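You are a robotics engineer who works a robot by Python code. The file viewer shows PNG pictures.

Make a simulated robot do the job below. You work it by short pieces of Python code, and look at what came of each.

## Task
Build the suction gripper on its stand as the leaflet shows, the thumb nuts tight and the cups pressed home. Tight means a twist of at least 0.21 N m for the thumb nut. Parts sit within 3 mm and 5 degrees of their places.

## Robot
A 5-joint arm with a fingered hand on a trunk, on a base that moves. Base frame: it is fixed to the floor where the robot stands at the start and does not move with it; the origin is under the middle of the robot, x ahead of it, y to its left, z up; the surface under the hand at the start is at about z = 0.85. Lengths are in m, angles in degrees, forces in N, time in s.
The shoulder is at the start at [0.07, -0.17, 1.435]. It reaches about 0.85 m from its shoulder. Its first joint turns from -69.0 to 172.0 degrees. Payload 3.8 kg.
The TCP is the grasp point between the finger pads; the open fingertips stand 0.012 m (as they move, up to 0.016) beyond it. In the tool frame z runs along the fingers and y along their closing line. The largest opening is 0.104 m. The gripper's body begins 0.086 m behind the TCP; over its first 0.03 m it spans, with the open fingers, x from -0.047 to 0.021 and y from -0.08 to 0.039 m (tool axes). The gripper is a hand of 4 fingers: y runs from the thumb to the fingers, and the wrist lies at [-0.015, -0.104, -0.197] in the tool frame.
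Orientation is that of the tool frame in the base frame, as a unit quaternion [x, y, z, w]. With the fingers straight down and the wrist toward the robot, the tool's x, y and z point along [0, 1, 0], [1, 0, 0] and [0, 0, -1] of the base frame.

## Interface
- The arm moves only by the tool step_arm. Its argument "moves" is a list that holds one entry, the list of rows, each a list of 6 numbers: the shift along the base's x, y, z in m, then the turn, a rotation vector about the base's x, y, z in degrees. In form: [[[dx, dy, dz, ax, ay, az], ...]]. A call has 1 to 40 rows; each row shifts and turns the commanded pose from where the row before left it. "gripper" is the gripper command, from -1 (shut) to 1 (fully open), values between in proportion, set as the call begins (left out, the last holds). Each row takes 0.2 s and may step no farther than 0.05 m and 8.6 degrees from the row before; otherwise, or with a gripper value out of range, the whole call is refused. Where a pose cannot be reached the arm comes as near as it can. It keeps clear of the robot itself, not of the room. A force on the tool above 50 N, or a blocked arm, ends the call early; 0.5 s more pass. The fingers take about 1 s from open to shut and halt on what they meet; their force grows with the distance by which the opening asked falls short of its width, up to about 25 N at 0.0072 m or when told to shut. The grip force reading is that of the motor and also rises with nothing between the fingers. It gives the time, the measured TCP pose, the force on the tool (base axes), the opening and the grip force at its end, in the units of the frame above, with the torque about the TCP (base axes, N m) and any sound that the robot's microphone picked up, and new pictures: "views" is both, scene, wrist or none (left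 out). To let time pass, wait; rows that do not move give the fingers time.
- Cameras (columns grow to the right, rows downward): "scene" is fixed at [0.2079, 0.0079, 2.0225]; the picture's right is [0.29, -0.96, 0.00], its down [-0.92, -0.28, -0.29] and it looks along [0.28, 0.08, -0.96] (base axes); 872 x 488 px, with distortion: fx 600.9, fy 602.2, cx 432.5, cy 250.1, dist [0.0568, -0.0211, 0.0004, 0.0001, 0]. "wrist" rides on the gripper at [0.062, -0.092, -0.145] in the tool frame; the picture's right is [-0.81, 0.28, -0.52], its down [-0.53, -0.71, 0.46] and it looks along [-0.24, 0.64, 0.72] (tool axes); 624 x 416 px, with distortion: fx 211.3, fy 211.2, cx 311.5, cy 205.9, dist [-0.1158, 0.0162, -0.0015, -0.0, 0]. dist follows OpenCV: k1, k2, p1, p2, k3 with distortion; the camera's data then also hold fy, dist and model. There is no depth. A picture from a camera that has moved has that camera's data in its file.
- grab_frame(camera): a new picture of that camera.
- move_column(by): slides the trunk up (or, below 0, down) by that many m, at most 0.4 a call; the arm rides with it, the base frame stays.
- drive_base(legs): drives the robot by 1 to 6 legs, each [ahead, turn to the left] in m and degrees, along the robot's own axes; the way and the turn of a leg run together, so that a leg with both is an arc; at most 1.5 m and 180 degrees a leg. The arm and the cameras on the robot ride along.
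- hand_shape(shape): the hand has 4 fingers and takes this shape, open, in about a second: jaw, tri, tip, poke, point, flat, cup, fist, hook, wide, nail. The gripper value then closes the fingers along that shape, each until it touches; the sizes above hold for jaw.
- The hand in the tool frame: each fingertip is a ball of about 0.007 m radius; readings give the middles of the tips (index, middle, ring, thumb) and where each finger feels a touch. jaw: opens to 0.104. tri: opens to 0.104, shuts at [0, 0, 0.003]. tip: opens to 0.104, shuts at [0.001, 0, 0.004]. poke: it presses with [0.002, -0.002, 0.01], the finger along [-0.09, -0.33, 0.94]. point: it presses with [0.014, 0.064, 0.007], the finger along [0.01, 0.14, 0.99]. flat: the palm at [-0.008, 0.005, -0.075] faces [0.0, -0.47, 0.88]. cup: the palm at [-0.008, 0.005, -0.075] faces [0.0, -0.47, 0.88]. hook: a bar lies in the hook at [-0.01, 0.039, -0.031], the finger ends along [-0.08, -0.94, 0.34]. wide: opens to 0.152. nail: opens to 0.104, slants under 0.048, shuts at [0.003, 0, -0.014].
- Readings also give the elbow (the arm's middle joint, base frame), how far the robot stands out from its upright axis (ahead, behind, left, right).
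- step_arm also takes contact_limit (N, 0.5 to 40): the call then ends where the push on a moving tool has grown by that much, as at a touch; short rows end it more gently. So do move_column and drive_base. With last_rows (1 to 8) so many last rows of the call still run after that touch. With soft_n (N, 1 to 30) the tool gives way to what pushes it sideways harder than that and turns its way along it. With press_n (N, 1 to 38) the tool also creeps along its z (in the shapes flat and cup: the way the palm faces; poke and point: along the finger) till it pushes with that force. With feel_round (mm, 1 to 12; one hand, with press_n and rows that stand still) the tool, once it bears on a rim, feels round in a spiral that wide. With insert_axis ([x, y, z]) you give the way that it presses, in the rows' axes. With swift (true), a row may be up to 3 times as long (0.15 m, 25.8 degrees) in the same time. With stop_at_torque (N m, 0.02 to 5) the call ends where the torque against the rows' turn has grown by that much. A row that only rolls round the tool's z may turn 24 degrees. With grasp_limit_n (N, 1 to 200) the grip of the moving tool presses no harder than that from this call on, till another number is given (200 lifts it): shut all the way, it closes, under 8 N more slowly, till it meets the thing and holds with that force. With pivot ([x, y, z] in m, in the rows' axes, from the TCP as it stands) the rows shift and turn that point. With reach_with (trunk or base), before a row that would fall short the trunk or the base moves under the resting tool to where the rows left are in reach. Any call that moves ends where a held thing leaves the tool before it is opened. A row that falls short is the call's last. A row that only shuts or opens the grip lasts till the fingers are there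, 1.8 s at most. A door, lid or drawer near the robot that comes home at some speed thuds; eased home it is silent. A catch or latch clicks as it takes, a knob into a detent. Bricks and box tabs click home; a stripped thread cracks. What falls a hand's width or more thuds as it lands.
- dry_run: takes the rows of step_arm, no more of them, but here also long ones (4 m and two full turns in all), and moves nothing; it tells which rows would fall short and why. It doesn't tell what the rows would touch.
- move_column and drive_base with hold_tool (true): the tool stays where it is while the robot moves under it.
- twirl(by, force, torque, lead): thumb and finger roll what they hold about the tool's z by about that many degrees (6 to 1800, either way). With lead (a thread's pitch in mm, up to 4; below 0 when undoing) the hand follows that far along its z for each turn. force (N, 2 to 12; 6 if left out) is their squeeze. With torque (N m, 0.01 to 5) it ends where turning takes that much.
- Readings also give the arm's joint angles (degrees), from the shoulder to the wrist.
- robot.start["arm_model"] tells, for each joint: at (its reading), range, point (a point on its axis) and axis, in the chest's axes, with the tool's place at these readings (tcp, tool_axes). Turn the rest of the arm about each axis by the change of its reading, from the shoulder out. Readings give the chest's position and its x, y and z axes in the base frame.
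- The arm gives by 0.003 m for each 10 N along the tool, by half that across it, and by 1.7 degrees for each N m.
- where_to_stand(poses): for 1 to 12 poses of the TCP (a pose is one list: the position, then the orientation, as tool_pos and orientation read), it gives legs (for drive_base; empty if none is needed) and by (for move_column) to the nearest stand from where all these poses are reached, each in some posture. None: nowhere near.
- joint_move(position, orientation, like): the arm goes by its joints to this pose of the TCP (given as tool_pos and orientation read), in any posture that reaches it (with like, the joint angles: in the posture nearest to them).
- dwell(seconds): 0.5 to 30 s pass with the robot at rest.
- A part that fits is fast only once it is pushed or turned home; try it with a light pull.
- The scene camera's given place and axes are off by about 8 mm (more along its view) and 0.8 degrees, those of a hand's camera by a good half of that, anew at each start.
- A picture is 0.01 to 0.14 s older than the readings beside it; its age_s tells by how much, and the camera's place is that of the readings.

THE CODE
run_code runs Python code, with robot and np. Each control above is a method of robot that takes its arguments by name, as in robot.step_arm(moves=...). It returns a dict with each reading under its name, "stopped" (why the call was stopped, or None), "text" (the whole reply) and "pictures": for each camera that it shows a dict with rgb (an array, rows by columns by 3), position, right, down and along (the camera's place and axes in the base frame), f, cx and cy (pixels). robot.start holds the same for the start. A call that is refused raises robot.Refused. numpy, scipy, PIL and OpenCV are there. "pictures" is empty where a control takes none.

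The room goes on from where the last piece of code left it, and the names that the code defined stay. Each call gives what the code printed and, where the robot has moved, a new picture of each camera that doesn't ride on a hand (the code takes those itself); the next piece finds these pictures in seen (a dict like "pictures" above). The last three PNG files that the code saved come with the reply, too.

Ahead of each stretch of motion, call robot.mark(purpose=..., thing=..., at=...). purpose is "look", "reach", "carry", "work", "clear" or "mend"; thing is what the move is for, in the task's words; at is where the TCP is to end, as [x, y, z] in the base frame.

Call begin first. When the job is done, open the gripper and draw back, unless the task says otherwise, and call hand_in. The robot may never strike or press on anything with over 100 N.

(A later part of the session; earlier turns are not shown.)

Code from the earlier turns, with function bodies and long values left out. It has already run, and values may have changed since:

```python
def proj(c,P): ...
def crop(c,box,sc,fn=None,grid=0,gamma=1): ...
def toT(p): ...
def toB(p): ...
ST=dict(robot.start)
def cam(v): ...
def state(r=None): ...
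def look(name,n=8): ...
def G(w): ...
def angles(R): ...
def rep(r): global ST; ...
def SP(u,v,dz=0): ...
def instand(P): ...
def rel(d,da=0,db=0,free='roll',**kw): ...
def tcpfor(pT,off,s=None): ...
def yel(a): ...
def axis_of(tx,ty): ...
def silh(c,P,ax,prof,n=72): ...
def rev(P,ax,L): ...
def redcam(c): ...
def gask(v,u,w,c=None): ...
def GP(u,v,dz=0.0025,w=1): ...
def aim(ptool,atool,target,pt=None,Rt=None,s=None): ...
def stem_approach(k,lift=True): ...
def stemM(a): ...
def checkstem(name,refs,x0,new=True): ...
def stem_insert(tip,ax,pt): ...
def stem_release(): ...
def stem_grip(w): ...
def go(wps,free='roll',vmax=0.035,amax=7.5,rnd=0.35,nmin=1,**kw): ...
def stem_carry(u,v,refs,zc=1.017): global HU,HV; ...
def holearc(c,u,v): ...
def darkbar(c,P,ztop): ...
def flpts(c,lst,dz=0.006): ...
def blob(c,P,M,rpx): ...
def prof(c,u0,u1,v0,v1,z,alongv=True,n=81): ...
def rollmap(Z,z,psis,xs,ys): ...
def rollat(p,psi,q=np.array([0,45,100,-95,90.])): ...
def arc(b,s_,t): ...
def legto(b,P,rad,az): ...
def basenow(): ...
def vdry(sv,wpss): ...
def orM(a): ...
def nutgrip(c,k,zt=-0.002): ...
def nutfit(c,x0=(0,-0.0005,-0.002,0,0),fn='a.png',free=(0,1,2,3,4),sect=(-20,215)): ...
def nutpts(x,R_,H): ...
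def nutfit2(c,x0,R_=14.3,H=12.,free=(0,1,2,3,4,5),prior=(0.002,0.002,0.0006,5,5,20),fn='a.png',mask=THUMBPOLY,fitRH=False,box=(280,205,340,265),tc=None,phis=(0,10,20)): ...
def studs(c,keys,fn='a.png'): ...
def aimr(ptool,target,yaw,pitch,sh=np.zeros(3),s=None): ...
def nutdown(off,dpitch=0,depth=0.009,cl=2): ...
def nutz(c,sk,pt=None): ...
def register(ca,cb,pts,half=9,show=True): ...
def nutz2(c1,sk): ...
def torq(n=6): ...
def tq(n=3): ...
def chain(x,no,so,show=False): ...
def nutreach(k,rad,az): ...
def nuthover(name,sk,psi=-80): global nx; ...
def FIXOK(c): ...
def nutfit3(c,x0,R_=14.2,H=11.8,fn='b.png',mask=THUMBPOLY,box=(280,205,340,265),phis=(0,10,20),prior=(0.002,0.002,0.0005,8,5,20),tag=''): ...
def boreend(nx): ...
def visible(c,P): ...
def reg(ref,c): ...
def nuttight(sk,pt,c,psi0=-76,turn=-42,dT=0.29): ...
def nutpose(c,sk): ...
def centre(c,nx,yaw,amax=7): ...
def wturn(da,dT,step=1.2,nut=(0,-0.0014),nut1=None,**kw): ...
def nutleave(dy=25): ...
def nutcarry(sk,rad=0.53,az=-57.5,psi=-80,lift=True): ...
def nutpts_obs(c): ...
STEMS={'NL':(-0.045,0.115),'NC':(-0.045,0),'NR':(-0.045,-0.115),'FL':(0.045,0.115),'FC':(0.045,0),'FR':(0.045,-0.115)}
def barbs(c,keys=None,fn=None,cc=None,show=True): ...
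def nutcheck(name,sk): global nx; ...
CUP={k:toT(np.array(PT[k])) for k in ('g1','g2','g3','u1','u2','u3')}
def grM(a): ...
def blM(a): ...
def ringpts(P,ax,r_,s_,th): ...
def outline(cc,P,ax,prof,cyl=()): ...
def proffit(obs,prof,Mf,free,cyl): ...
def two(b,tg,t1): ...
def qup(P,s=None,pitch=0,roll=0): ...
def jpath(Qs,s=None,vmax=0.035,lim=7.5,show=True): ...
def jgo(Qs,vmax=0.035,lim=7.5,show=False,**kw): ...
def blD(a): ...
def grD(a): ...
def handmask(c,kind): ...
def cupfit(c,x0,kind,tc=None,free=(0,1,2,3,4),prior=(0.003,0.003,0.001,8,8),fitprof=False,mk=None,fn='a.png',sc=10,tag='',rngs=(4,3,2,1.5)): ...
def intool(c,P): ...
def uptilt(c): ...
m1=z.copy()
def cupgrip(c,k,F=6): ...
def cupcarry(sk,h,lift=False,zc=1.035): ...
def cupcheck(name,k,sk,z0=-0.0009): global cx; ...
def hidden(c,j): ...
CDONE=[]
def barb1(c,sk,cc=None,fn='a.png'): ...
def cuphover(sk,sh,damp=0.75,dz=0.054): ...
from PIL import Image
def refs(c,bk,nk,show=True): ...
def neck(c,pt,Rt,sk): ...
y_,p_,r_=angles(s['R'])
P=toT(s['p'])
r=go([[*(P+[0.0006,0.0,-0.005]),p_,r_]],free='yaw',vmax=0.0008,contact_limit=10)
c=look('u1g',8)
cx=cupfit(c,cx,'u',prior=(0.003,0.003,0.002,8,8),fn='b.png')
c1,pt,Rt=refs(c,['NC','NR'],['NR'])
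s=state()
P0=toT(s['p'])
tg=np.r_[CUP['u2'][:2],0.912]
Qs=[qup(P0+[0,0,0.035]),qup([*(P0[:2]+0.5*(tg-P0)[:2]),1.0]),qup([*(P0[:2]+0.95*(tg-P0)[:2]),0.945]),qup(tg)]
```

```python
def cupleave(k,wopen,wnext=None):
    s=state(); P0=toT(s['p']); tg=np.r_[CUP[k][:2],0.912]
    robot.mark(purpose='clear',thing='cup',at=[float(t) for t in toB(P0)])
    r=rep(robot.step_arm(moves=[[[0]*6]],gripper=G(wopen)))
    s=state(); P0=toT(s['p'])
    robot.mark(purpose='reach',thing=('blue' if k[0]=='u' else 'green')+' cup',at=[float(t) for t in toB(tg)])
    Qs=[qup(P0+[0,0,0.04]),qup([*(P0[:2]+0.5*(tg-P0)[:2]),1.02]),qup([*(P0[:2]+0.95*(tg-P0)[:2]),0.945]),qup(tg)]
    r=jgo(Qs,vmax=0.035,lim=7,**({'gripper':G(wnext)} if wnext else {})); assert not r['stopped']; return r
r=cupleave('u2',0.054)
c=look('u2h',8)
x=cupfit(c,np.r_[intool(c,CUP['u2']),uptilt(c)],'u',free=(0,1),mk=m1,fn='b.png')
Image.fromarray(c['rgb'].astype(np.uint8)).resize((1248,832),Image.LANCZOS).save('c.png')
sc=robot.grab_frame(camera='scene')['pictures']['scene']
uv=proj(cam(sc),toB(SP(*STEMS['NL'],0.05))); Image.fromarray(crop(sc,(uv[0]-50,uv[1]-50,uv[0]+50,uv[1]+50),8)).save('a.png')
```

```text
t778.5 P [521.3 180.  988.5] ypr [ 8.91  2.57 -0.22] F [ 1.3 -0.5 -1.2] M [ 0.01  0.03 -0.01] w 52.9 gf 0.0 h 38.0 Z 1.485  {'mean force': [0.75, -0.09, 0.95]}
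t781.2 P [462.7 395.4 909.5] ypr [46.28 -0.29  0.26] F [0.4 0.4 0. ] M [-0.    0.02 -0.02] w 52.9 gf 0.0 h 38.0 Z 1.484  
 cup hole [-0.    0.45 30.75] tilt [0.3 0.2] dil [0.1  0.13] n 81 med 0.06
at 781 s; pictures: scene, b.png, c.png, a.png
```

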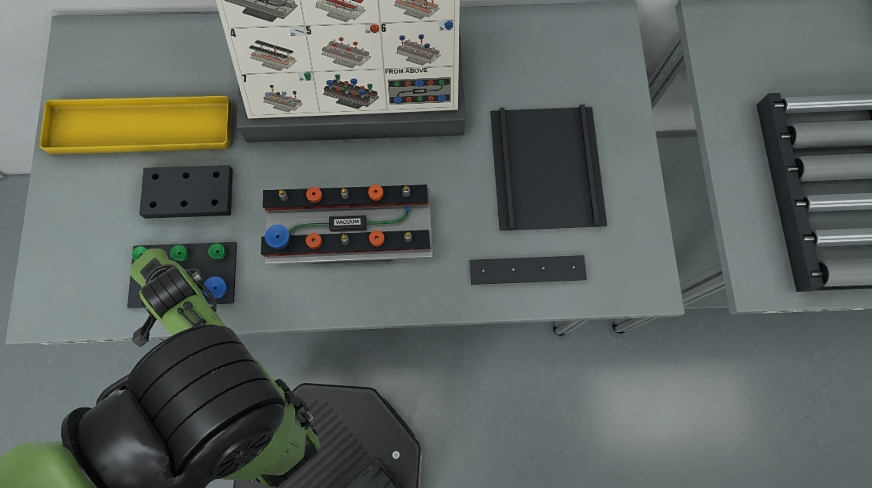

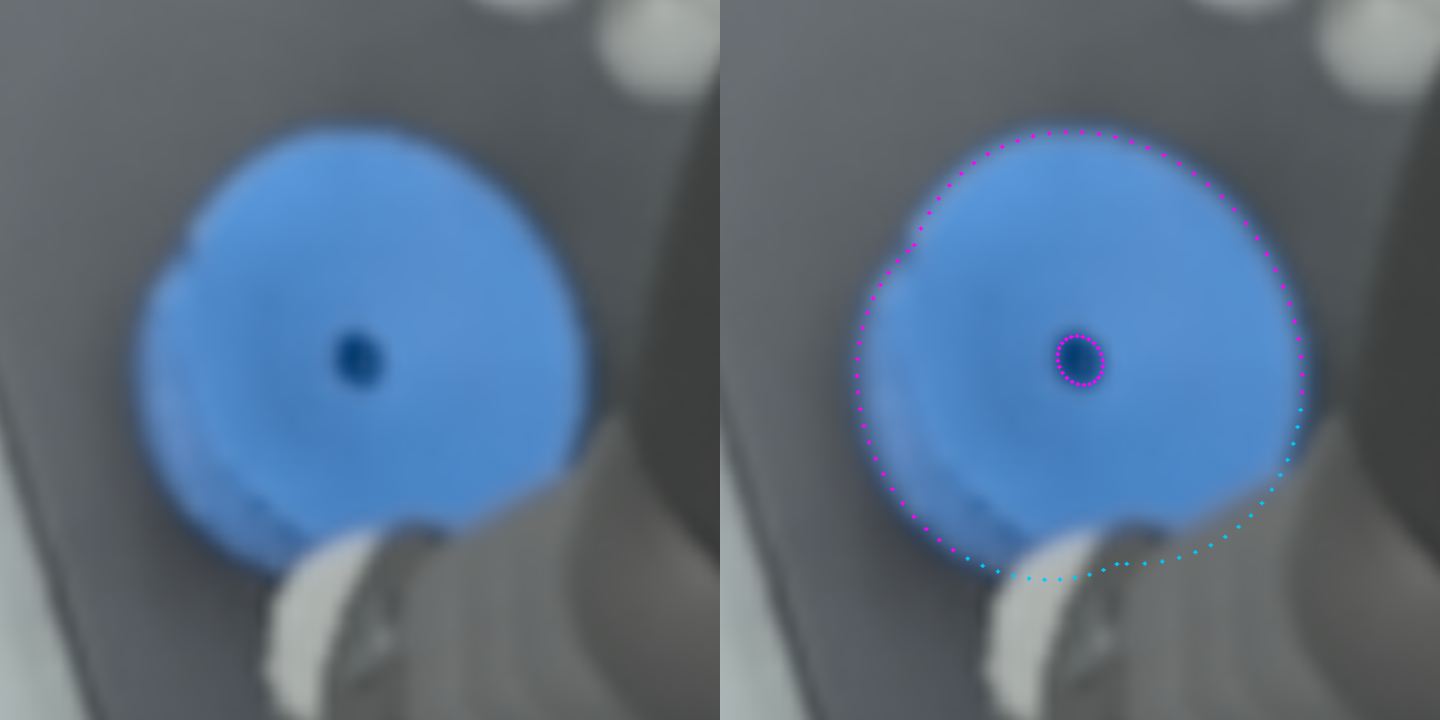

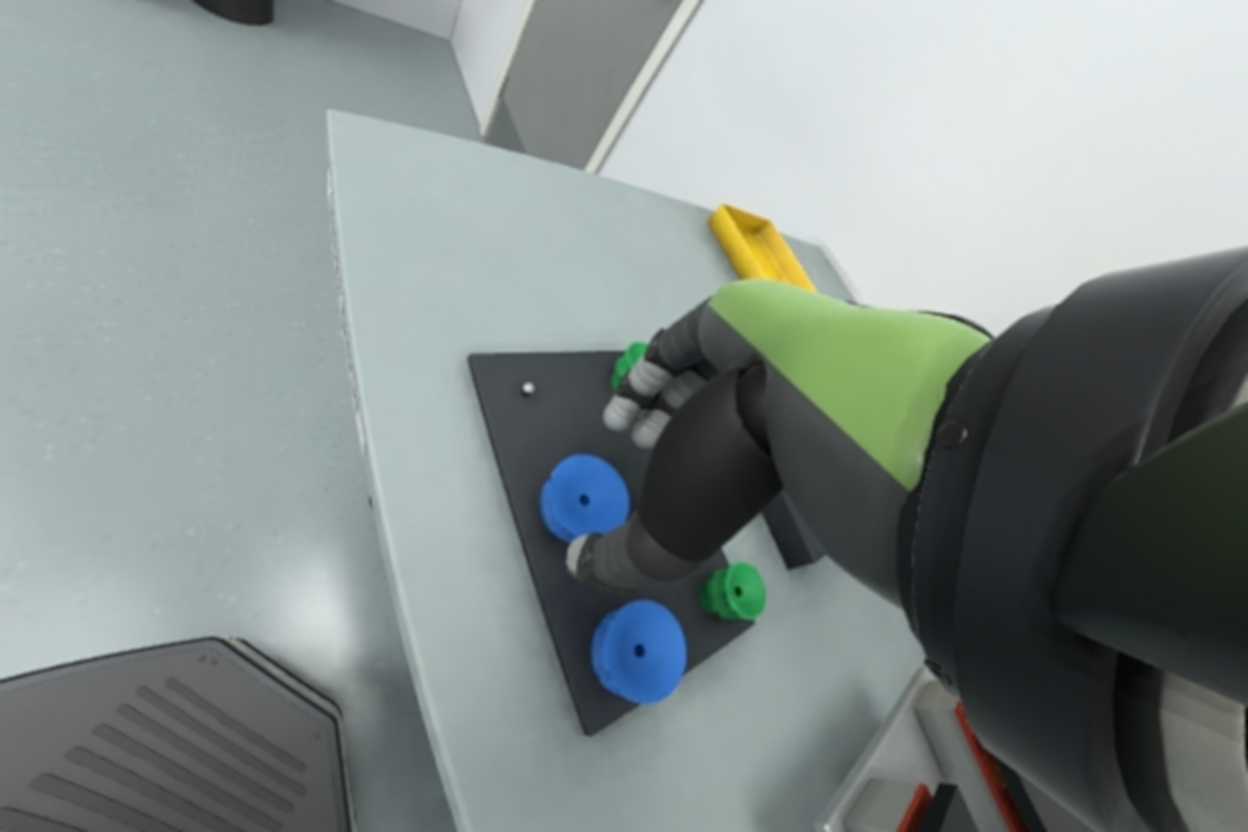

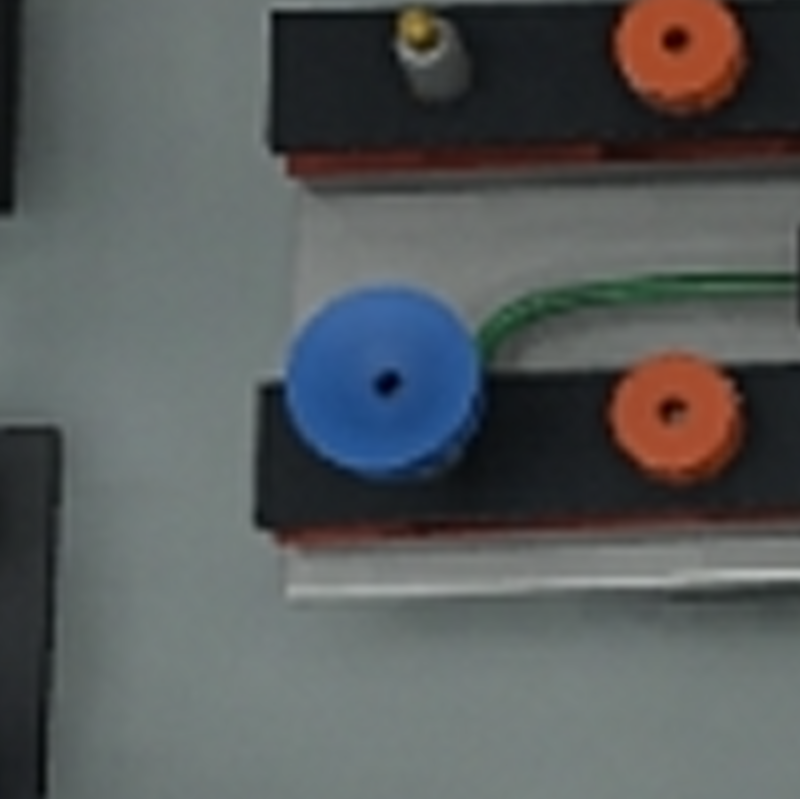

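```python
r=cupgrip(c,'u2')
c=look('u2g',8); cx=cupfit(c,np.r_[0,0.0005,-0.001,0,0],'u',prior=(0.003,0.003,0.0006,8,8),fn='b.png')
assert 0.026<r['gripper_width']<0.036 and np.abs(cx[3:5]).max()<6
robot.mark(purpose='carry',thing='blue cup',at=[float(t) for t in toB(SP(*STEMS['FC'],0.057))])
r=rel([0,0,22],free='yaw',vmax=0.011); 
r=cupcarry('FC',28.5)
c=look('u2c',8); cx=cupfit(c,cx,'u',prior=(0.003,0.003,0.0006,8,8),fn='b.png')
Image.fromarray(c['rgb'].astype(np.uint8)).resize((1248,832),Image.LANCZOS).save('c.png')
```

```text
cup hole [-0.    0.45 30.75] tilt [0.3 0.2] dil [0.1  0.13] n 81 med 0.06 
to go [ -0.1  -0.4 -32.1]
t782.9 P [462.5 396.2 877.4] ypr [45.09  0.1   0.23] F [ 0.2  0.2 -0.1] M [ 0.01 -0.04  0.02] w 52.9 gf 0.1 h 38.0 Z 1.484  
t784.2 P [462.6 396.  877.2] ypr [45.09  0.1   0.23] F [-0.1  0.1  0. ] M [ 0.03  0.01 -0.01] w 33.6 gf 5.6 h 38.0 Z 1.484  {'mean force': [0.17, 0.23, 0.02], 'touch': [[8.1, 16.8, 2.8], [-6.4, 18.1, 3.2], None, [-1.2, -20.6, 1.8]]}
[[0.0088, 0.0219, 0.0036], [-0.0085, 0.0229, 0.003], [-0.0247, -0.007, -0.0582], [-0.0009, -0.0262, 0.0024]]
 cup hole [-0.57  0.09 -1.36] tilt [-2.8  1.3] dil [0.07 0.15] n 55 med 0.08 
t785.7 P [462.4 394.6 899.1] ypr [45.23  0.23  0.01] F [-0.3 -0.5  0. ] M [-0.02  0.01 -0.03] w 32.9 gf 5.7 h 38.0 Z 1.484  {'touch': [[7.7, 17.6, 3.4], [-7.2, 18.2, 2.9], None, [-0.1, -20.1, 2.4]]}
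t789.1 P [ 627.9  157.  1034.3] ypr [-17.64  -0.2   -0.  ] F [-0.2 -0.6 -0.6] M [-0.02  0.03  0.01] w 33.5 gf 6.4 h 38.0 Z 1.484  {'touch': [[6.3, 17.0, 3.4], [-6.5, 17.6, 3.2], None, [-0.8, -20.1, 2.1]]}
t790.5 P [ 609.7   65.7 1033.6] ypr [-26.92  -0.25   0.03] F [-0.2  0.2  0.3] M [ 0.01 -0.   -0.01] w 33.5 gf 6.8 h 28.6 Z 1.484  {'touch': [[7.8, 16.8, 2.7], [-6.4, 18.4, 3.9], None, [-1.3, -20.2, 1.5]]}
 cup hole [-1.04  0.52 -0.92] tilt [-1.   1.1] dil [-0.05  0.01] n 55 med 0.07
at 791 s; pictures: scene, b.png, c.png
```

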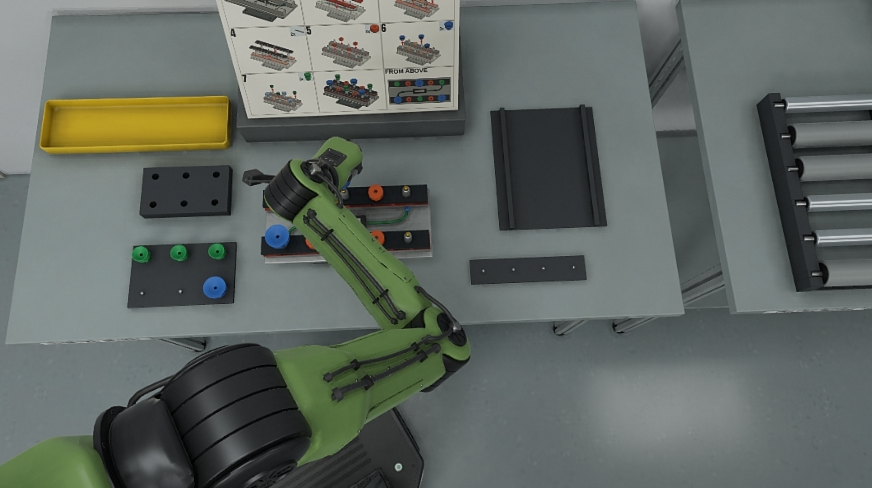

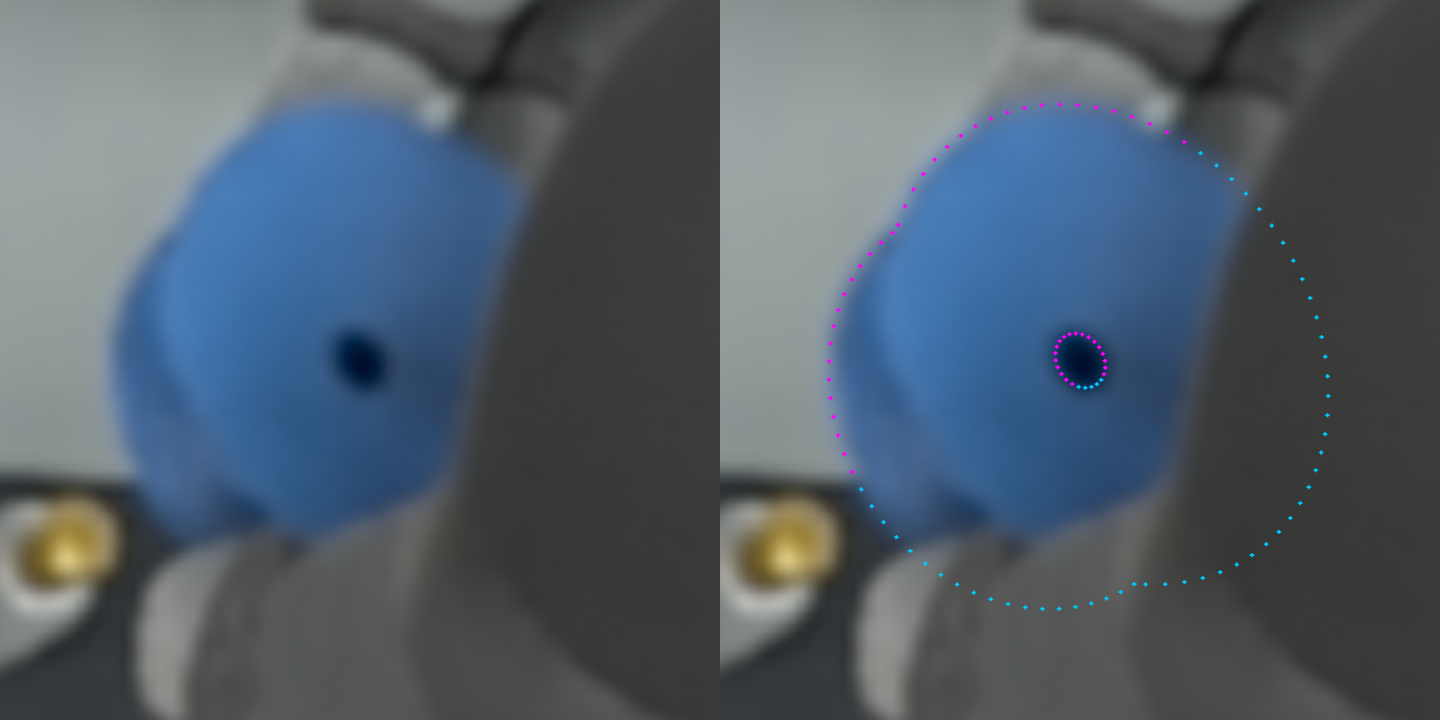

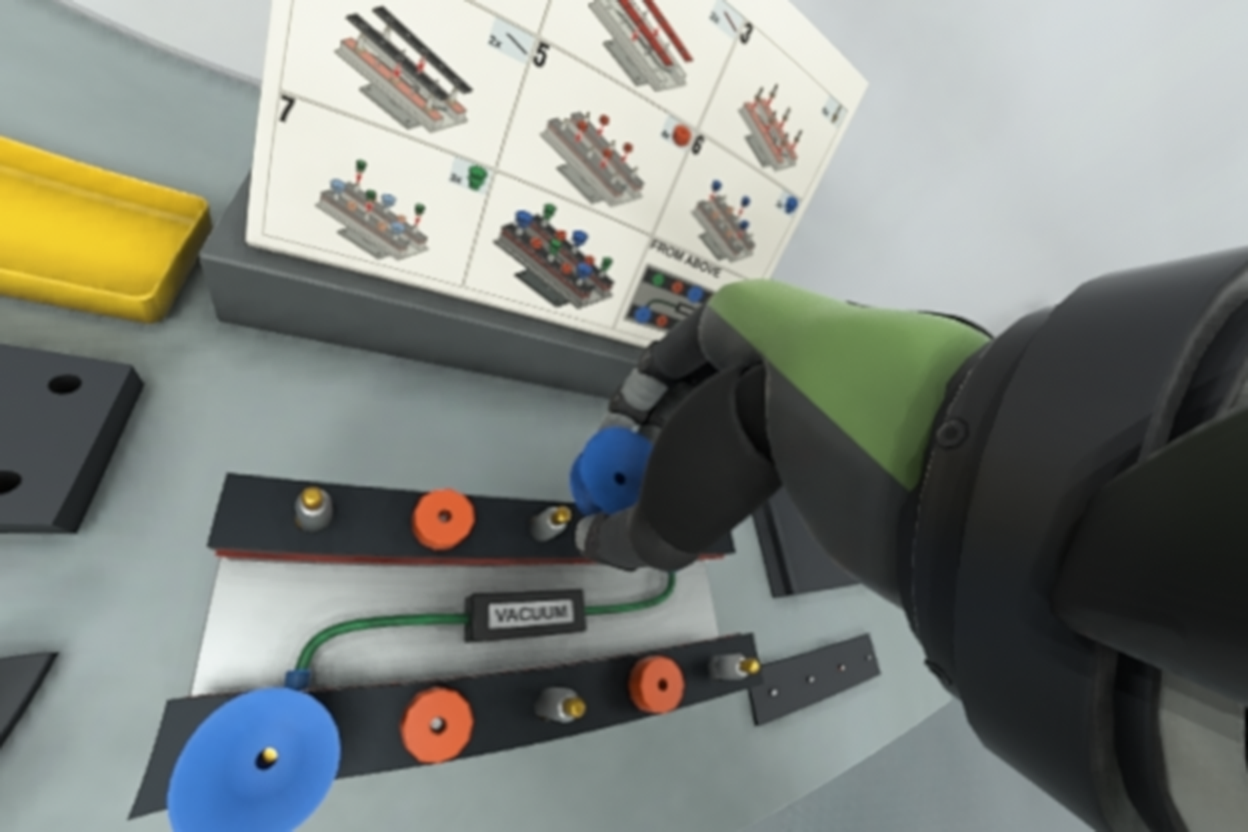

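```python
c1,pt,Rt=refs(c,['FL','NC','NR'],['FL','NL','NR']); neck(c,pt,Rt,'FC')
oFC=barb1(c,'FC',cc=c1,fn='a.png')
# seated cup at NL
def seated(c,c1,pt,Rt,sk,kind,fn=None,free=(0,1,2,3,4),mk=None):
    x0=np.r_[Rt.T@(toB(SP(*STEMS[sk],0.0625))-pt),uptilt(c)]
    x=cupfit(c,x0,kind,free=free,prior=(0.001,0.001,0.003,8,8),mk=np.zeros(c['rgb'].shape[:2],np.uint8) if mk is None else mk,fn=fn,sc=6)
    print(sk,'seated hole',((instand(pt+Rt@x[:3])-[*STEMS[sk],0])*1e3).round(2),'lean',np.degrees(toT(Rt@axis_of(*x[3:5]))[:2]).round(1)); return x
try: x=seated(c,c1,pt,Rt,'NL','u',fn='b.png')
except Exception as e: print('err',e)
```

```text
barb FL [0.79 0.44 0.  ]
barb NC [-0.93  0.04  0.  ]
barb NR [-0.52 -0.05  0.  ]
nut FL [-0.58  0.72  0.  ] 0.04
nut NL [-0.59  0.54  0.  ] 0.13
nut NR [-0.57  0.65  0.  ] 0.06
locate: shift [ 0.52 -0.49 -0.46] rot [-0.02 -0.02  0.03] res px [-0.41  1.27 -0.31 -0.32 -0.06  0.16  0.32 -0.18  0.09 -0.02  0.32  0.  ]
neck end [ 0.08 -1.48 31.9 ] hole [ -0.1   -0.9  102.59] lean [ 0.5 -1.6] | by read pose: neck [-0.45 -1.   32.35]
barb FC [ 0.12 -0.66  0.  ]
 cup hole [  63.29 -133.09   45.01] tilt [ 2.1 -3.2] dil [0.84 0.27] n 76 med 0.13 
NL seated hole [-1.26  0.97 56.43] lean [-2.   3.1]
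at 791 s; pictures: a.png, b.png
```

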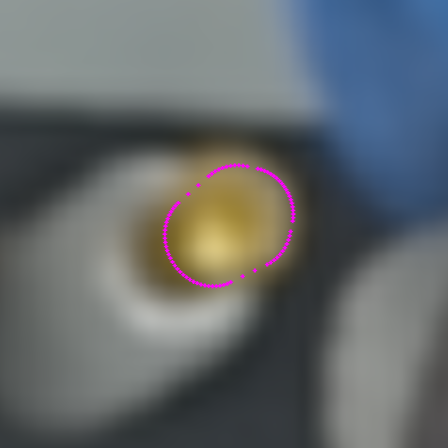

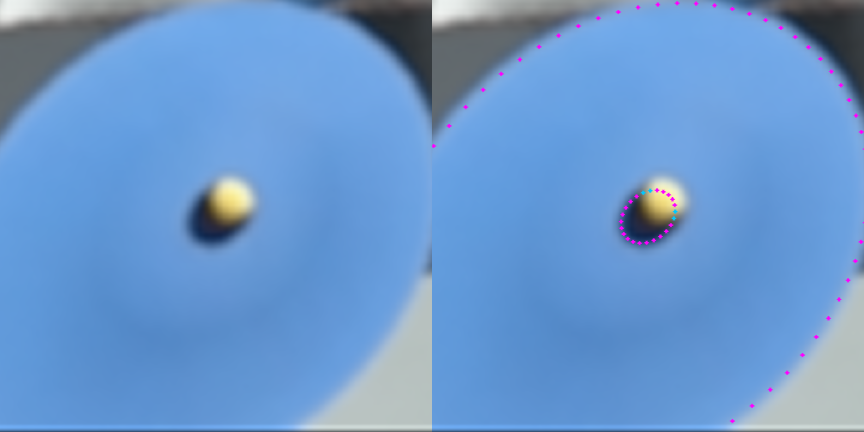

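```python
r=cuphover('FC',np.array([0.0001,0.0004,-0.0005]),damp=0.75,dz=0.0535)
c=look('u2v',8); cx=cupfit(c,cx,'u',prior=(0.003,0.003,0.0006,8,8),fn='b.png')
Image.fromarray(c['rgb'].astype(np.uint8)).resize((1248,832),Image.LANCZOS).save('c.png')
c1,pt,Rt=refs(c,['NC','NR'],['FL','NL','NR']); neck(c,pt,Rt,'FC')
```

```text
[0.6102 0.0654 1.0064 0.7193 0.8508]
t792.3 P [ 611.4   65.4 1007.8] ypr [-25.71   0.81   0.93] F [ 0.6 -0.1 -1.2] M [0.02 0.   0.02] w 33.5 gf 6.6 h 28.6 Z 1.484  {'touch': [[8.0, 18.1, 3.3], [-5.9, 18.3, 3.2], None, [0.8, -19.3, 2.1]]}
 cup hole [-0.64  0.84 -0.88] tilt [-1.3  1.4] dil [-0.01  0.08] n 60 med 0.06 
barb NC [ 0.19 -0.23  0.  ]
barb NR [ 0.35 -1.38  0.  ]
nut FL [ 0.7  -0.02  0.  ] 0.05
nut NL [ 0.1  -0.16  0.  ] 0.08
nut NR [ 0.17 -0.75  0.  ] 0.04
locate: shift [-0.35 -0.16 -1.09] rot [ 0.02  0.   -0.04] res px [ 0.24 -0.02 -0.08  0.14  0.    0.05 -0.1  -0.05  0.01 -0.05]
neck end [ 1.17 -0.67  5.16] hole [ 1.08 -0.42 75.86] lean [ 0.2 -0.7] | by read pose: neck [ 1.51 -0.51  6.25]
at 792 s; pictures: scene, b.png, c.png
```

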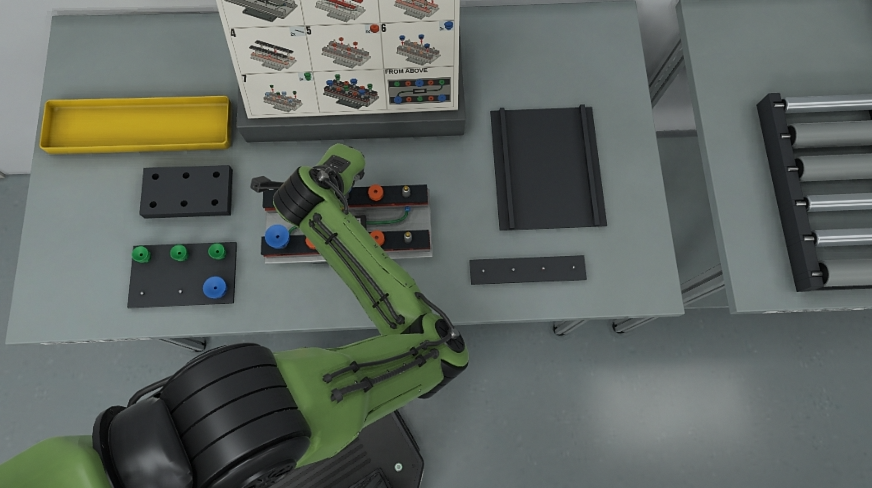

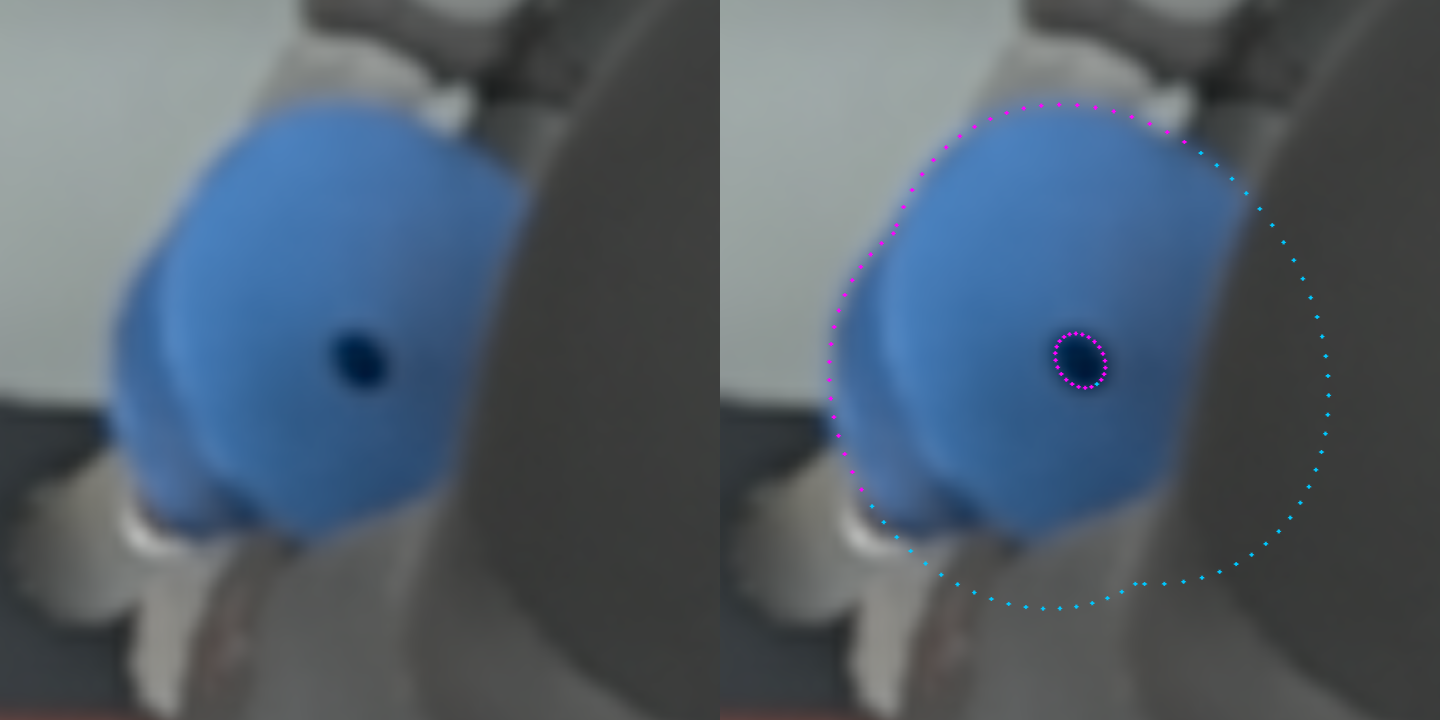

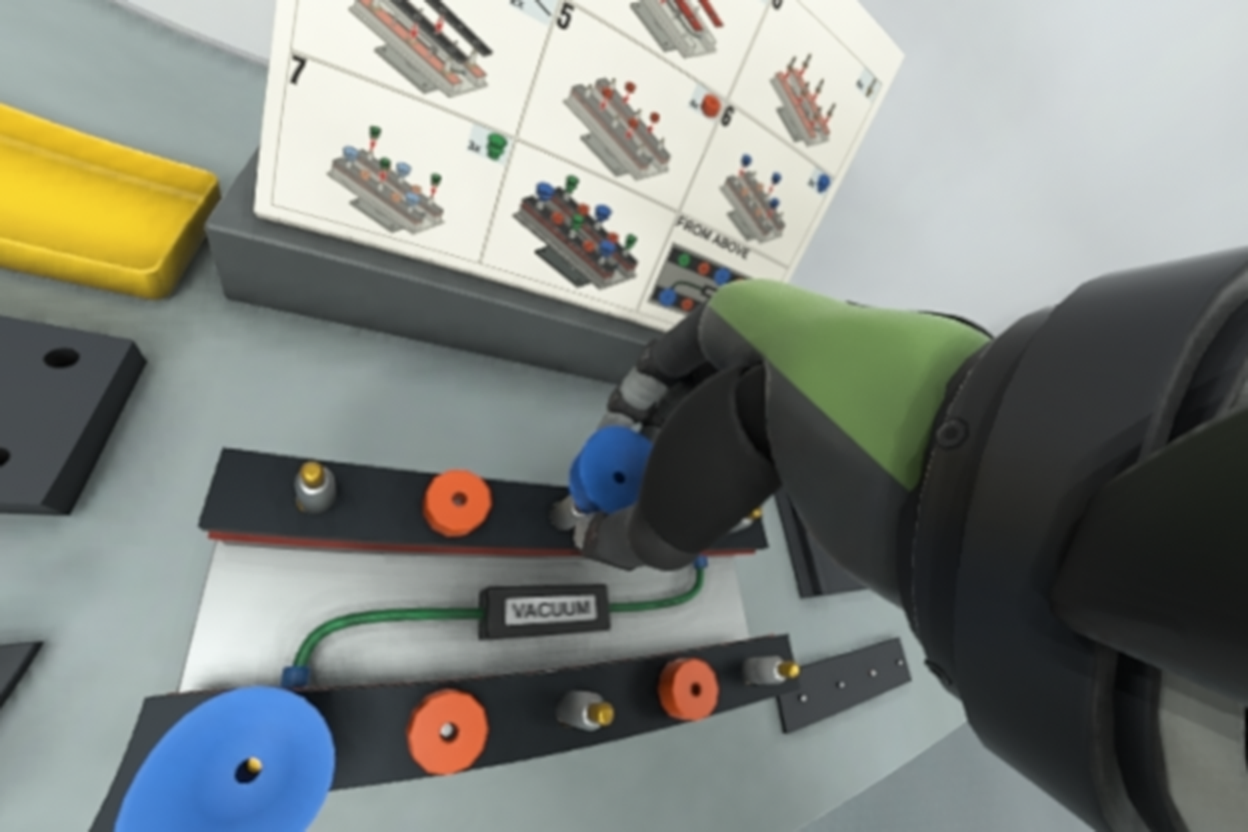

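```python
def cupdown(dx,dy,dz,cl=5,vmax=0.002,**kw):
    s=state(); y_,p_,r_=angles(s['R']); P=toT(0.5*(s['p']+np.array(ST['tool_pos']))); d=np.array([dx,dy,dz])*1e-3
    wps=[[*(P+[d[0],d[1],-0.002]),p_,r_],[*(P+d),p_,r_]] if dz<-3.5 else [[*(P+d),p_,r_]]
    return go(wps,free='yaw',vmax=vmax,contact_limit=cl,**kw)
def cupstat(name,kind,sk,bk,nk,pz=0.002):
    global cx,c,c1,pt,Rt
    c=look(name,8); cx=cupfit(c,cx,kind,prior=(0.003,0.003,pz,8,8),fn='b.png'); c1,pt,Rt=refs(c,bk,nk); neck(c,pt,Rt,sk)
r=cupdown(-0.6,-0.4,-9.5)
cupstat('u2d','u','FC',['NC','NR'],['FL','NL','NR'])
```

```text
t794.1 P [610.9  63.9 997.8] ypr [-24.23   0.72   0.79] F [-0.1  0.7  0.5] M [0.03 0.03 0.01] w 31.2 gf 5.8 h 28.6 Z 1.484  {'touch': [[7.8, 17.1, 3.7], [-6.6, 18.3, 3.3], None, [-0.3, -20.1, 1.6]]}
 cup hole [-0.96  0.13 -1.69] tilt [0.  0.7] dil [-0.01  0.12] n 55 med 0.07 
barb NC [-0.05 -0.85  0.  ]
barb NR [ 0.13 -1.06  0.  ]
nut FL [ 0.36 -0.42  0.  ] 0.04
nut NL [1.22 0.58 0.  ] 0.06
nut NR [ 0.08 -0.65  0.  ] 0.07
locate: shift [-0.22  0.26 -0.58] rot [0.03 0.   0.03] res px [-0.39 -0.18 -0.03  0.09 -0.06 -0.1   1.25  1.53  0.05 -0.03]
neck end [ 0.37 -1.33 -3.33] hole [ 0.3  -1.61 67.36] lean [0.2 0.7] | by read pose: neck [ 0.59 -1.6  -2.75]
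at 794 s; pictures: scene, b.png
```

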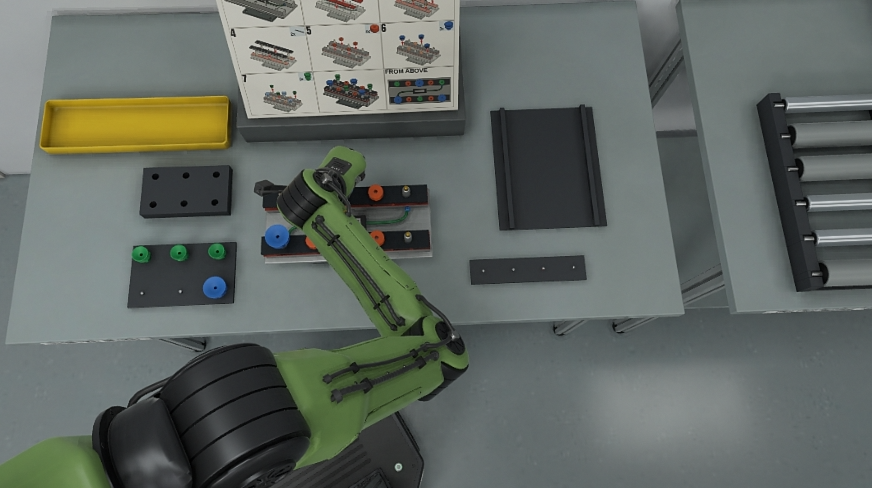

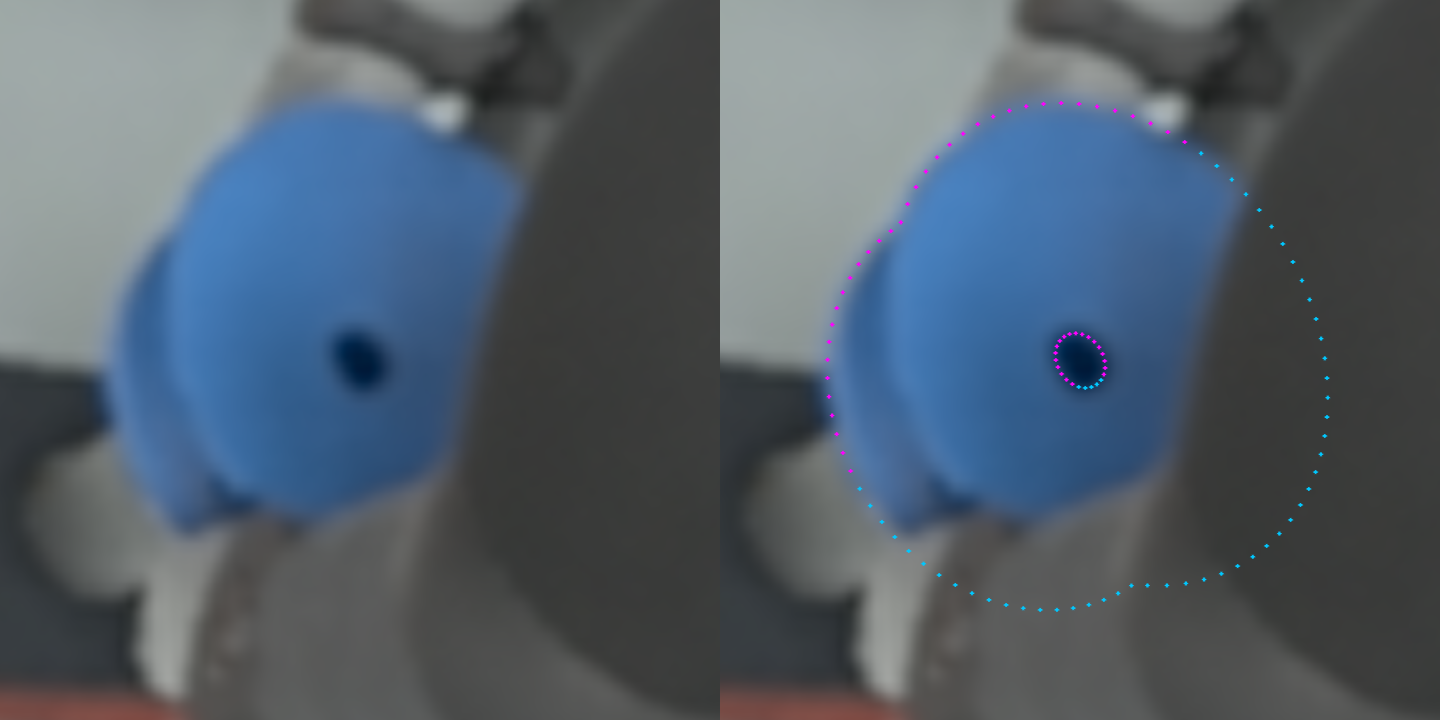

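```python
robot.mark(purpose='work',thing='blue cup',at=[float(t) for t in toB(SP(*STEMS['FC'],0.057))])
r=cupdown(0,0.3,-11.5,cl=13,vmax=0.0013,gripper=-1,grasp_limit_n=10)
cupstat('u2e','u','FC',['NC','NR'],['FL','NR'])
```

```text
t796.5 P [610.9  66.1 989.8] ypr [-22.63   1.     0.74] F [1.  0.4 5.7] M [ 0.02 -0.03 -0.04] w 30.5 gf 10.2 h 28.6 Z 1.484  {'touch': [[7.5, 17.1, 3.0], [-6.8, 16.8, 1.8], None, [0.4, -19.6, 1.7]], 'heard': 'snap'}
 cup hole [-0.52 -0.02 -2.85] tilt [-2.6  1.3] dil [-0.01  0.08] n 56 med 0.09 
barb NC [-0.53  0.04  0.  ]
barb NR [-0.31  0.1   0.  ]
nut FL [0.   0.63 0.  ] 0.04
nut NR [-0.28  0.11  0.  ] 0.07
locate: shift [ 0.3  -0.68 -0.71] rot [-0.06  0.   -0.04] res px [-0.25 -0.14  0.13 -0.02  0.06  0.07  0.02  0.09]
neck end [  0.35  -0.94 -10.31] hole [ 0.37 -0.28 60.38] lean [-0.1 -1.7] | by read pose: neck [ 0.04 -0.24 -9.6 ]
at 797 s; pictures: scene, b.png
```

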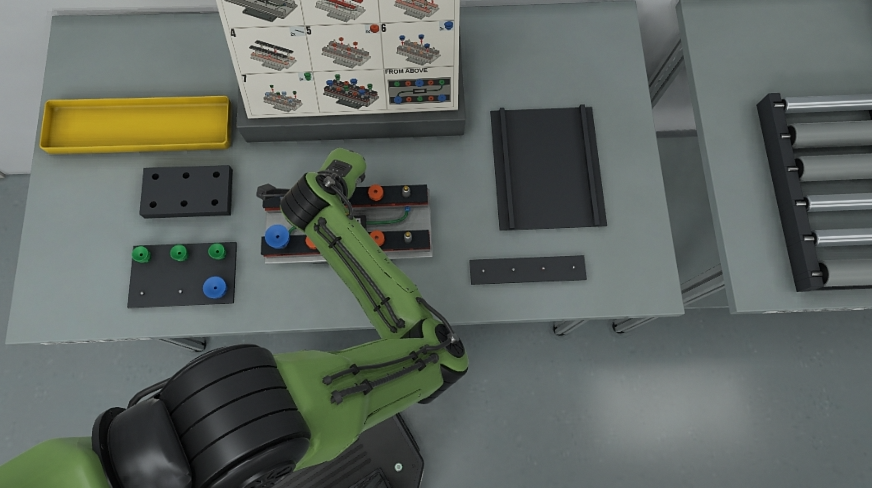

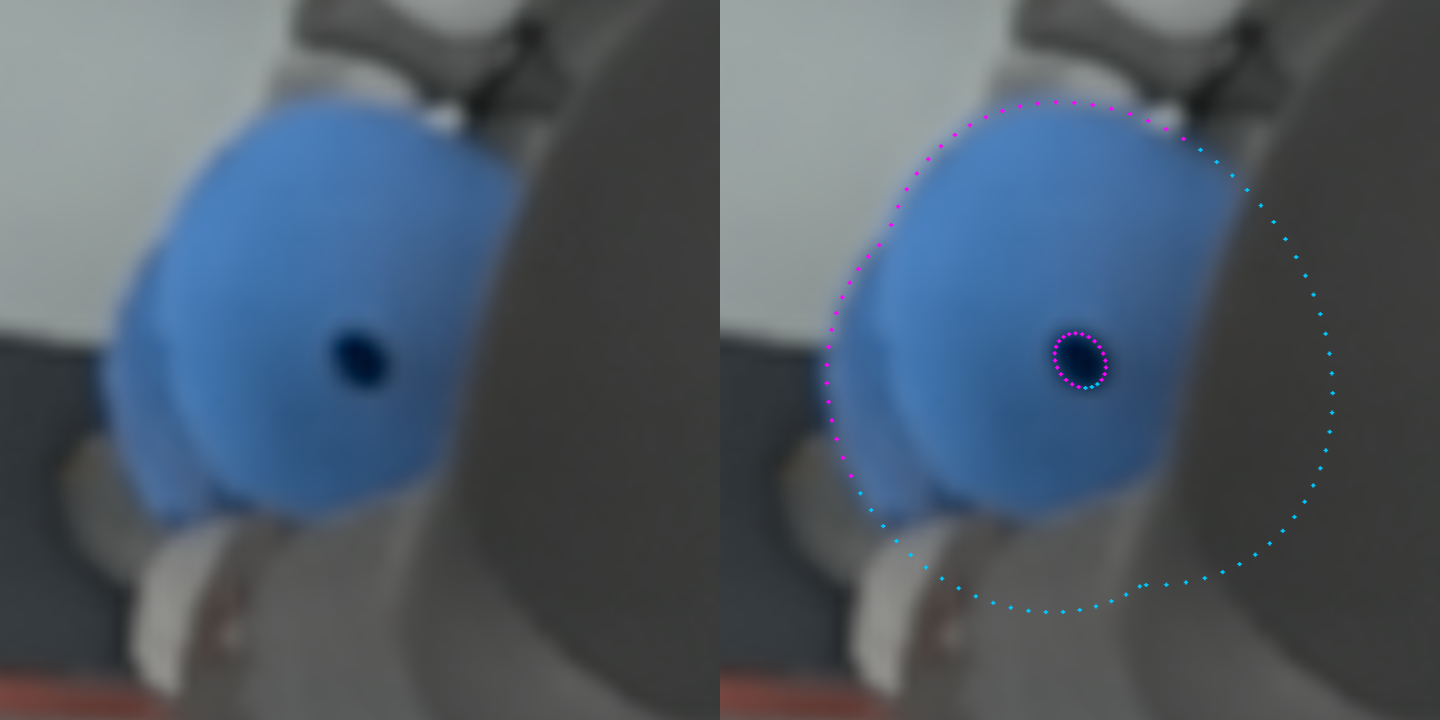

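```python
CDONE.append('FC')
def pathpts(rows):
    return np.array([toT(p) for p in state()['p']+np.cumsum(np.array(rows)[:,:3],0)])
def clearance(rows,low,skip=()):
    """least height of the lowest moving point (low m under the TCP) over seated cups, where the path is near them"""
    P=np.vstack([toT(state()['p']),pathpts(rows)]); P=np.vstack([np.linspace(a,b,5) for a,b in zip(P[:-1],P[1:])]); out={}
    for k in STEMS:
        if k in skip: continue
        d=np.linalg.norm(P[:,:2]-SP(*STEMS[k])[:2],axis=1); m=d<(0.07 if k in CDONE else 0.05)
        if m.any(): out[k]=round(float((P[m,2]-low).min()-(1.000 if k in CDONE else 0.982))*1e3,1)
    return out
def cupleave(k,wopen,wnext=None,f=0.75,h=None,last=None):
    s=state(); P0=toT(s['p']); tg=np.r_[CUP[k][:2],0.912]
    Qs=lambda P0:[qup(P0+[0,0,0.042]),qup([*(P0[:2]+f*(tg-P0)[:2]),1.032]),qup([*(P0[:2]+0.99*(tg-P0)[:2]),0.96]),qup(tg)]
    cl=clearance(jpath(Qs(P0),None,0.035,7,False),0.012,skip=[last]); print(cl,np.round(Qs(P0),0)); assert min(list(cl.values())+[99])>8
    robot.mark(purpose='clear',thing='cup',at=[float(t) for t in toB(P0)])
    r=rep(robot.step_arm(moves=[[[0]*6]],gripper=G(wopen)))
    s=state(); P0=toT(s['p'])
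    robot.mark(purpose='reach',thing=('blue' if k[0]=='u' else 'green')+' cup',at=[float(t) for t in toB(tg)])
    r=jgo(Qs(P0),vmax=0.035,lim=7,**({'gripper':G(wnext)} if wnext else {})); assert not r['stopped']; return r
r=cupleave('u3',0.054,f=0.82,last='FC')
c=look('u3h',8)
x=cupfit(c,np.r_[intool(c,CUP['u3']),uptilt(c)],'u',free=(0,1),mk=m1,fn='b.png')
Image.fromarray(c['rgb'].astype(np.uint8)).resize((1248,832),Image.LANCZOS).save('c.png')
```

```text
{'NL': -1.9} [[ -7.  34. 112. -86.  66.]
 [-11.  -1. 125. -76.  -2.]
 [-13.  -9. 111. -61. -14.]
 [-13.  -8. 101. -51. -13.]]
Traceback (most recent call last):
  File "code207", line 21, in <module>
    r=cupleave('u3',0.054,f=0.82,last='FC')
  File "code207", line 15, in cupleave
    cl=clearance(jpath(Qs(P0),None,0.035,7,False),0.012,skip=[last]); print(cl,np.round(Qs(P0),0)); assert min(list(cl.values())+[99])>8
                                                                                                           ^^^^^^^^^^^^^^^^^^^^^^^^^^^^^
AssertionError
at 797 s; pictures: none, as the robot has not moved
```

```python
def cupleave(k,wopen,wnext=None,f=0.75,last=None,zm=1.032,bow=0.0,move=True):
    s=state(); P0=toT(s['p']); tg=np.r_[CUP[k][:2],0.912]
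    Qs=lambda P0:[qup(P0+[0,0,0.042]),qup([*(P0[:2]+f*(tg-P0)[:2]+[bow,0]),zm]),qup([*(P0[:2]+0.99*(tg-P0)[:2]),0.955]),qup(tg)]
    cl=clearance(jpath(Qs(P0),None,0.035,7,False),0.012,skip=[last]); print(cl,np.round(Qs(P0),1))
    if not move: return
    assert min(list(cl.values())+[99])>8
    robot.mark(purpose='clear',thing='cup',at=[float(t) for t in toB(P0)])
    r=rep(robot.step_arm(moves=[[[0]*6]],gripper=G(wopen)))
    s=state(); P0=toT(s['p'])
    robot.mark(purpose='reach',thing=('blue' if k[0]=='u' else 'green')+' cup',at=[float(t) for t in toB(tg)])
    r=jgo(Qs(P0),vmax=0.035,lim=7,**({'gripper':G(wnext)} if wnext else {})); assert not r['stopped']; return r
for f,zm,bow in [(0.82,1.045,0),(0.82,1.04,0.02),(0.9,1.035,0.01)]: cupleave('u3',0.054,f=f,last='FC',zm=zm,bow=bow,move=False)
```

```text
{'NL': 3.5} [[ -7.4  33.6 111.9 -85.7  65.6]
 [-10.7  -1.3 126.6 -78.9  -2.1]
 [-13.4  -8.6 109.8 -60.1 -14.1]
 [-12.9  -8.1 100.7 -51.4 -13.2]]
{'NL': 3.8} [[ -7.4  33.6 111.9 -85.7  65.6]
 [ -8.1   0.5 123.2 -78.1   0.7]
 [-13.4  -8.6 109.8 -60.1 -14.1]
 [-12.9  -8.1 100.7 -51.4 -13.2]]
{'NL': -3.3} [[ -7.4  33.6 111.9 -85.7  65.6]
 [ -9.7  -4.6 123.5 -77.   -7.5]
 [-13.4  -8.6 109.8 -60.1 -14.1]
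 [-12.9  -8.1 100.7 -51.4 -13.2]]
at 797 s; pictures: none, as the robot has not moved
```

```python
s=state(); P0=toT(s['p']); tg=np.r_[CUP['u3'][:2],0.912]
Qs=[qup(P0+[0,0,0.042]),qup([*(P0[:2]+0.82*(tg-P0)[:2]),1.045]),qup([*(P0[:2]+0.99*(tg-P0)[:2]),0.955]),qup(tg)]
print((pathpts(jpath(Qs,None,0.035,7,False))*1e3).round(0))
```

```text
[[ 612.   67. 1003.]
 [ 604.   78. 1018.]
 [ 587.  105. 1018.]
 [ 571.  130. 1016.]
 [ 556.  154. 1016.]
 [ 541.  178. 1016.]
 [ 528.  201. 1019.]
 [ 515.  225. 1021.]
 [ 503.  247. 1023.]
 [ 492.  271. 1022.]
 [ 482.  295. 1007.]
 [ 474.  309.  979.]
 [ 465.  320.  950.]
 [ 462.  323.  925.]
 [ 461.  324.  912.]]
at 797 s; pictures: none, as the robot has not moved
```

```python
def cupleave(k,wopen,wnext=None,f=0.75,last=None,zm=1.032,move=True):
    s=state(); P0=toT(s['p']); tg=np.r_[CUP[k][:2],0.912]
    Qs=lambda P0:[qup(P0+[0,0,0.04]),qup([*(P0[:2]+0.4*f*(tg-P0)[:2]),zm+0.003]),qup([*(P0[:2]+0.75*f*(tg-P0)[:2]),zm+0.003]),qup([*(P0[:2]+f*(tg-P0)[:2]),zm-0.004]),qup([*(P0[:2]+0.99*(tg-P0)[:2]),0.955]),qup(tg)]
    cl=clearance(jpath(Qs(P0),None,0.035,7,False),0.012,skip=[last]); print(cl)
    if not move: return
    assert min(list(cl.values())+[99])>8
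    robot.mark(purpose='clear',thing='cup',at=[float(t) for t in toB(P0)])
    r=rep(robot.step_arm(moves=[[[0]*6]],gripper=G(wopen)))
    s=state(); P0=toT(s['p'])
    robot.mark(purpose='reach',thing=('blue' if k[0]=='u' else 'green')+' cup',at=[float(t) for t in toB(tg)])
    r=jgo(Qs(P0),vmax=0.035,lim=7,**({'gripper':G(wnext)} if wnext else {})); assert not r['stopped']; return r
r=cupleave('u3',0.054,f=0.85,last='FC')
c=look('u3h',8)
x=cupfit(c,np.r_[intool(c,CUP['u3']),uptilt(c)],'u',free=(0,1),mk=m1,fn='b.png')
Image.fromarray(c['rgb'].astype(np.uint8)).resize((1248,832),Image.LANCZOS).save('c.png')
```

```text
{'NL': 18.0}
t798.7 P [612.8  65.3 989.7] ypr [-22.62   1.     0.74] F [ 0.5  0.5 -0.7] M [ 0.01 -0.01  0.01] w 52.2 gf 0.0 h 28.6 Z 1.484  {'mean force': [-0.32, -0.25, 0.71]}
t802.2 P [459.6 324.  908.4] ypr [38.08 -0.21  0.22] F [-0.9 -0.1 -0.4] M [-0.   -0.03  0.01] w 53.0 gf 0.0 h 28.6 Z 1.483  
 cup hole [-1.05  1.7  29.66] tilt [0.2 0.2] dil [0.01 0.04] n 80 med 0.06
at 802 s; pictures: scene, b.png, c.png
```

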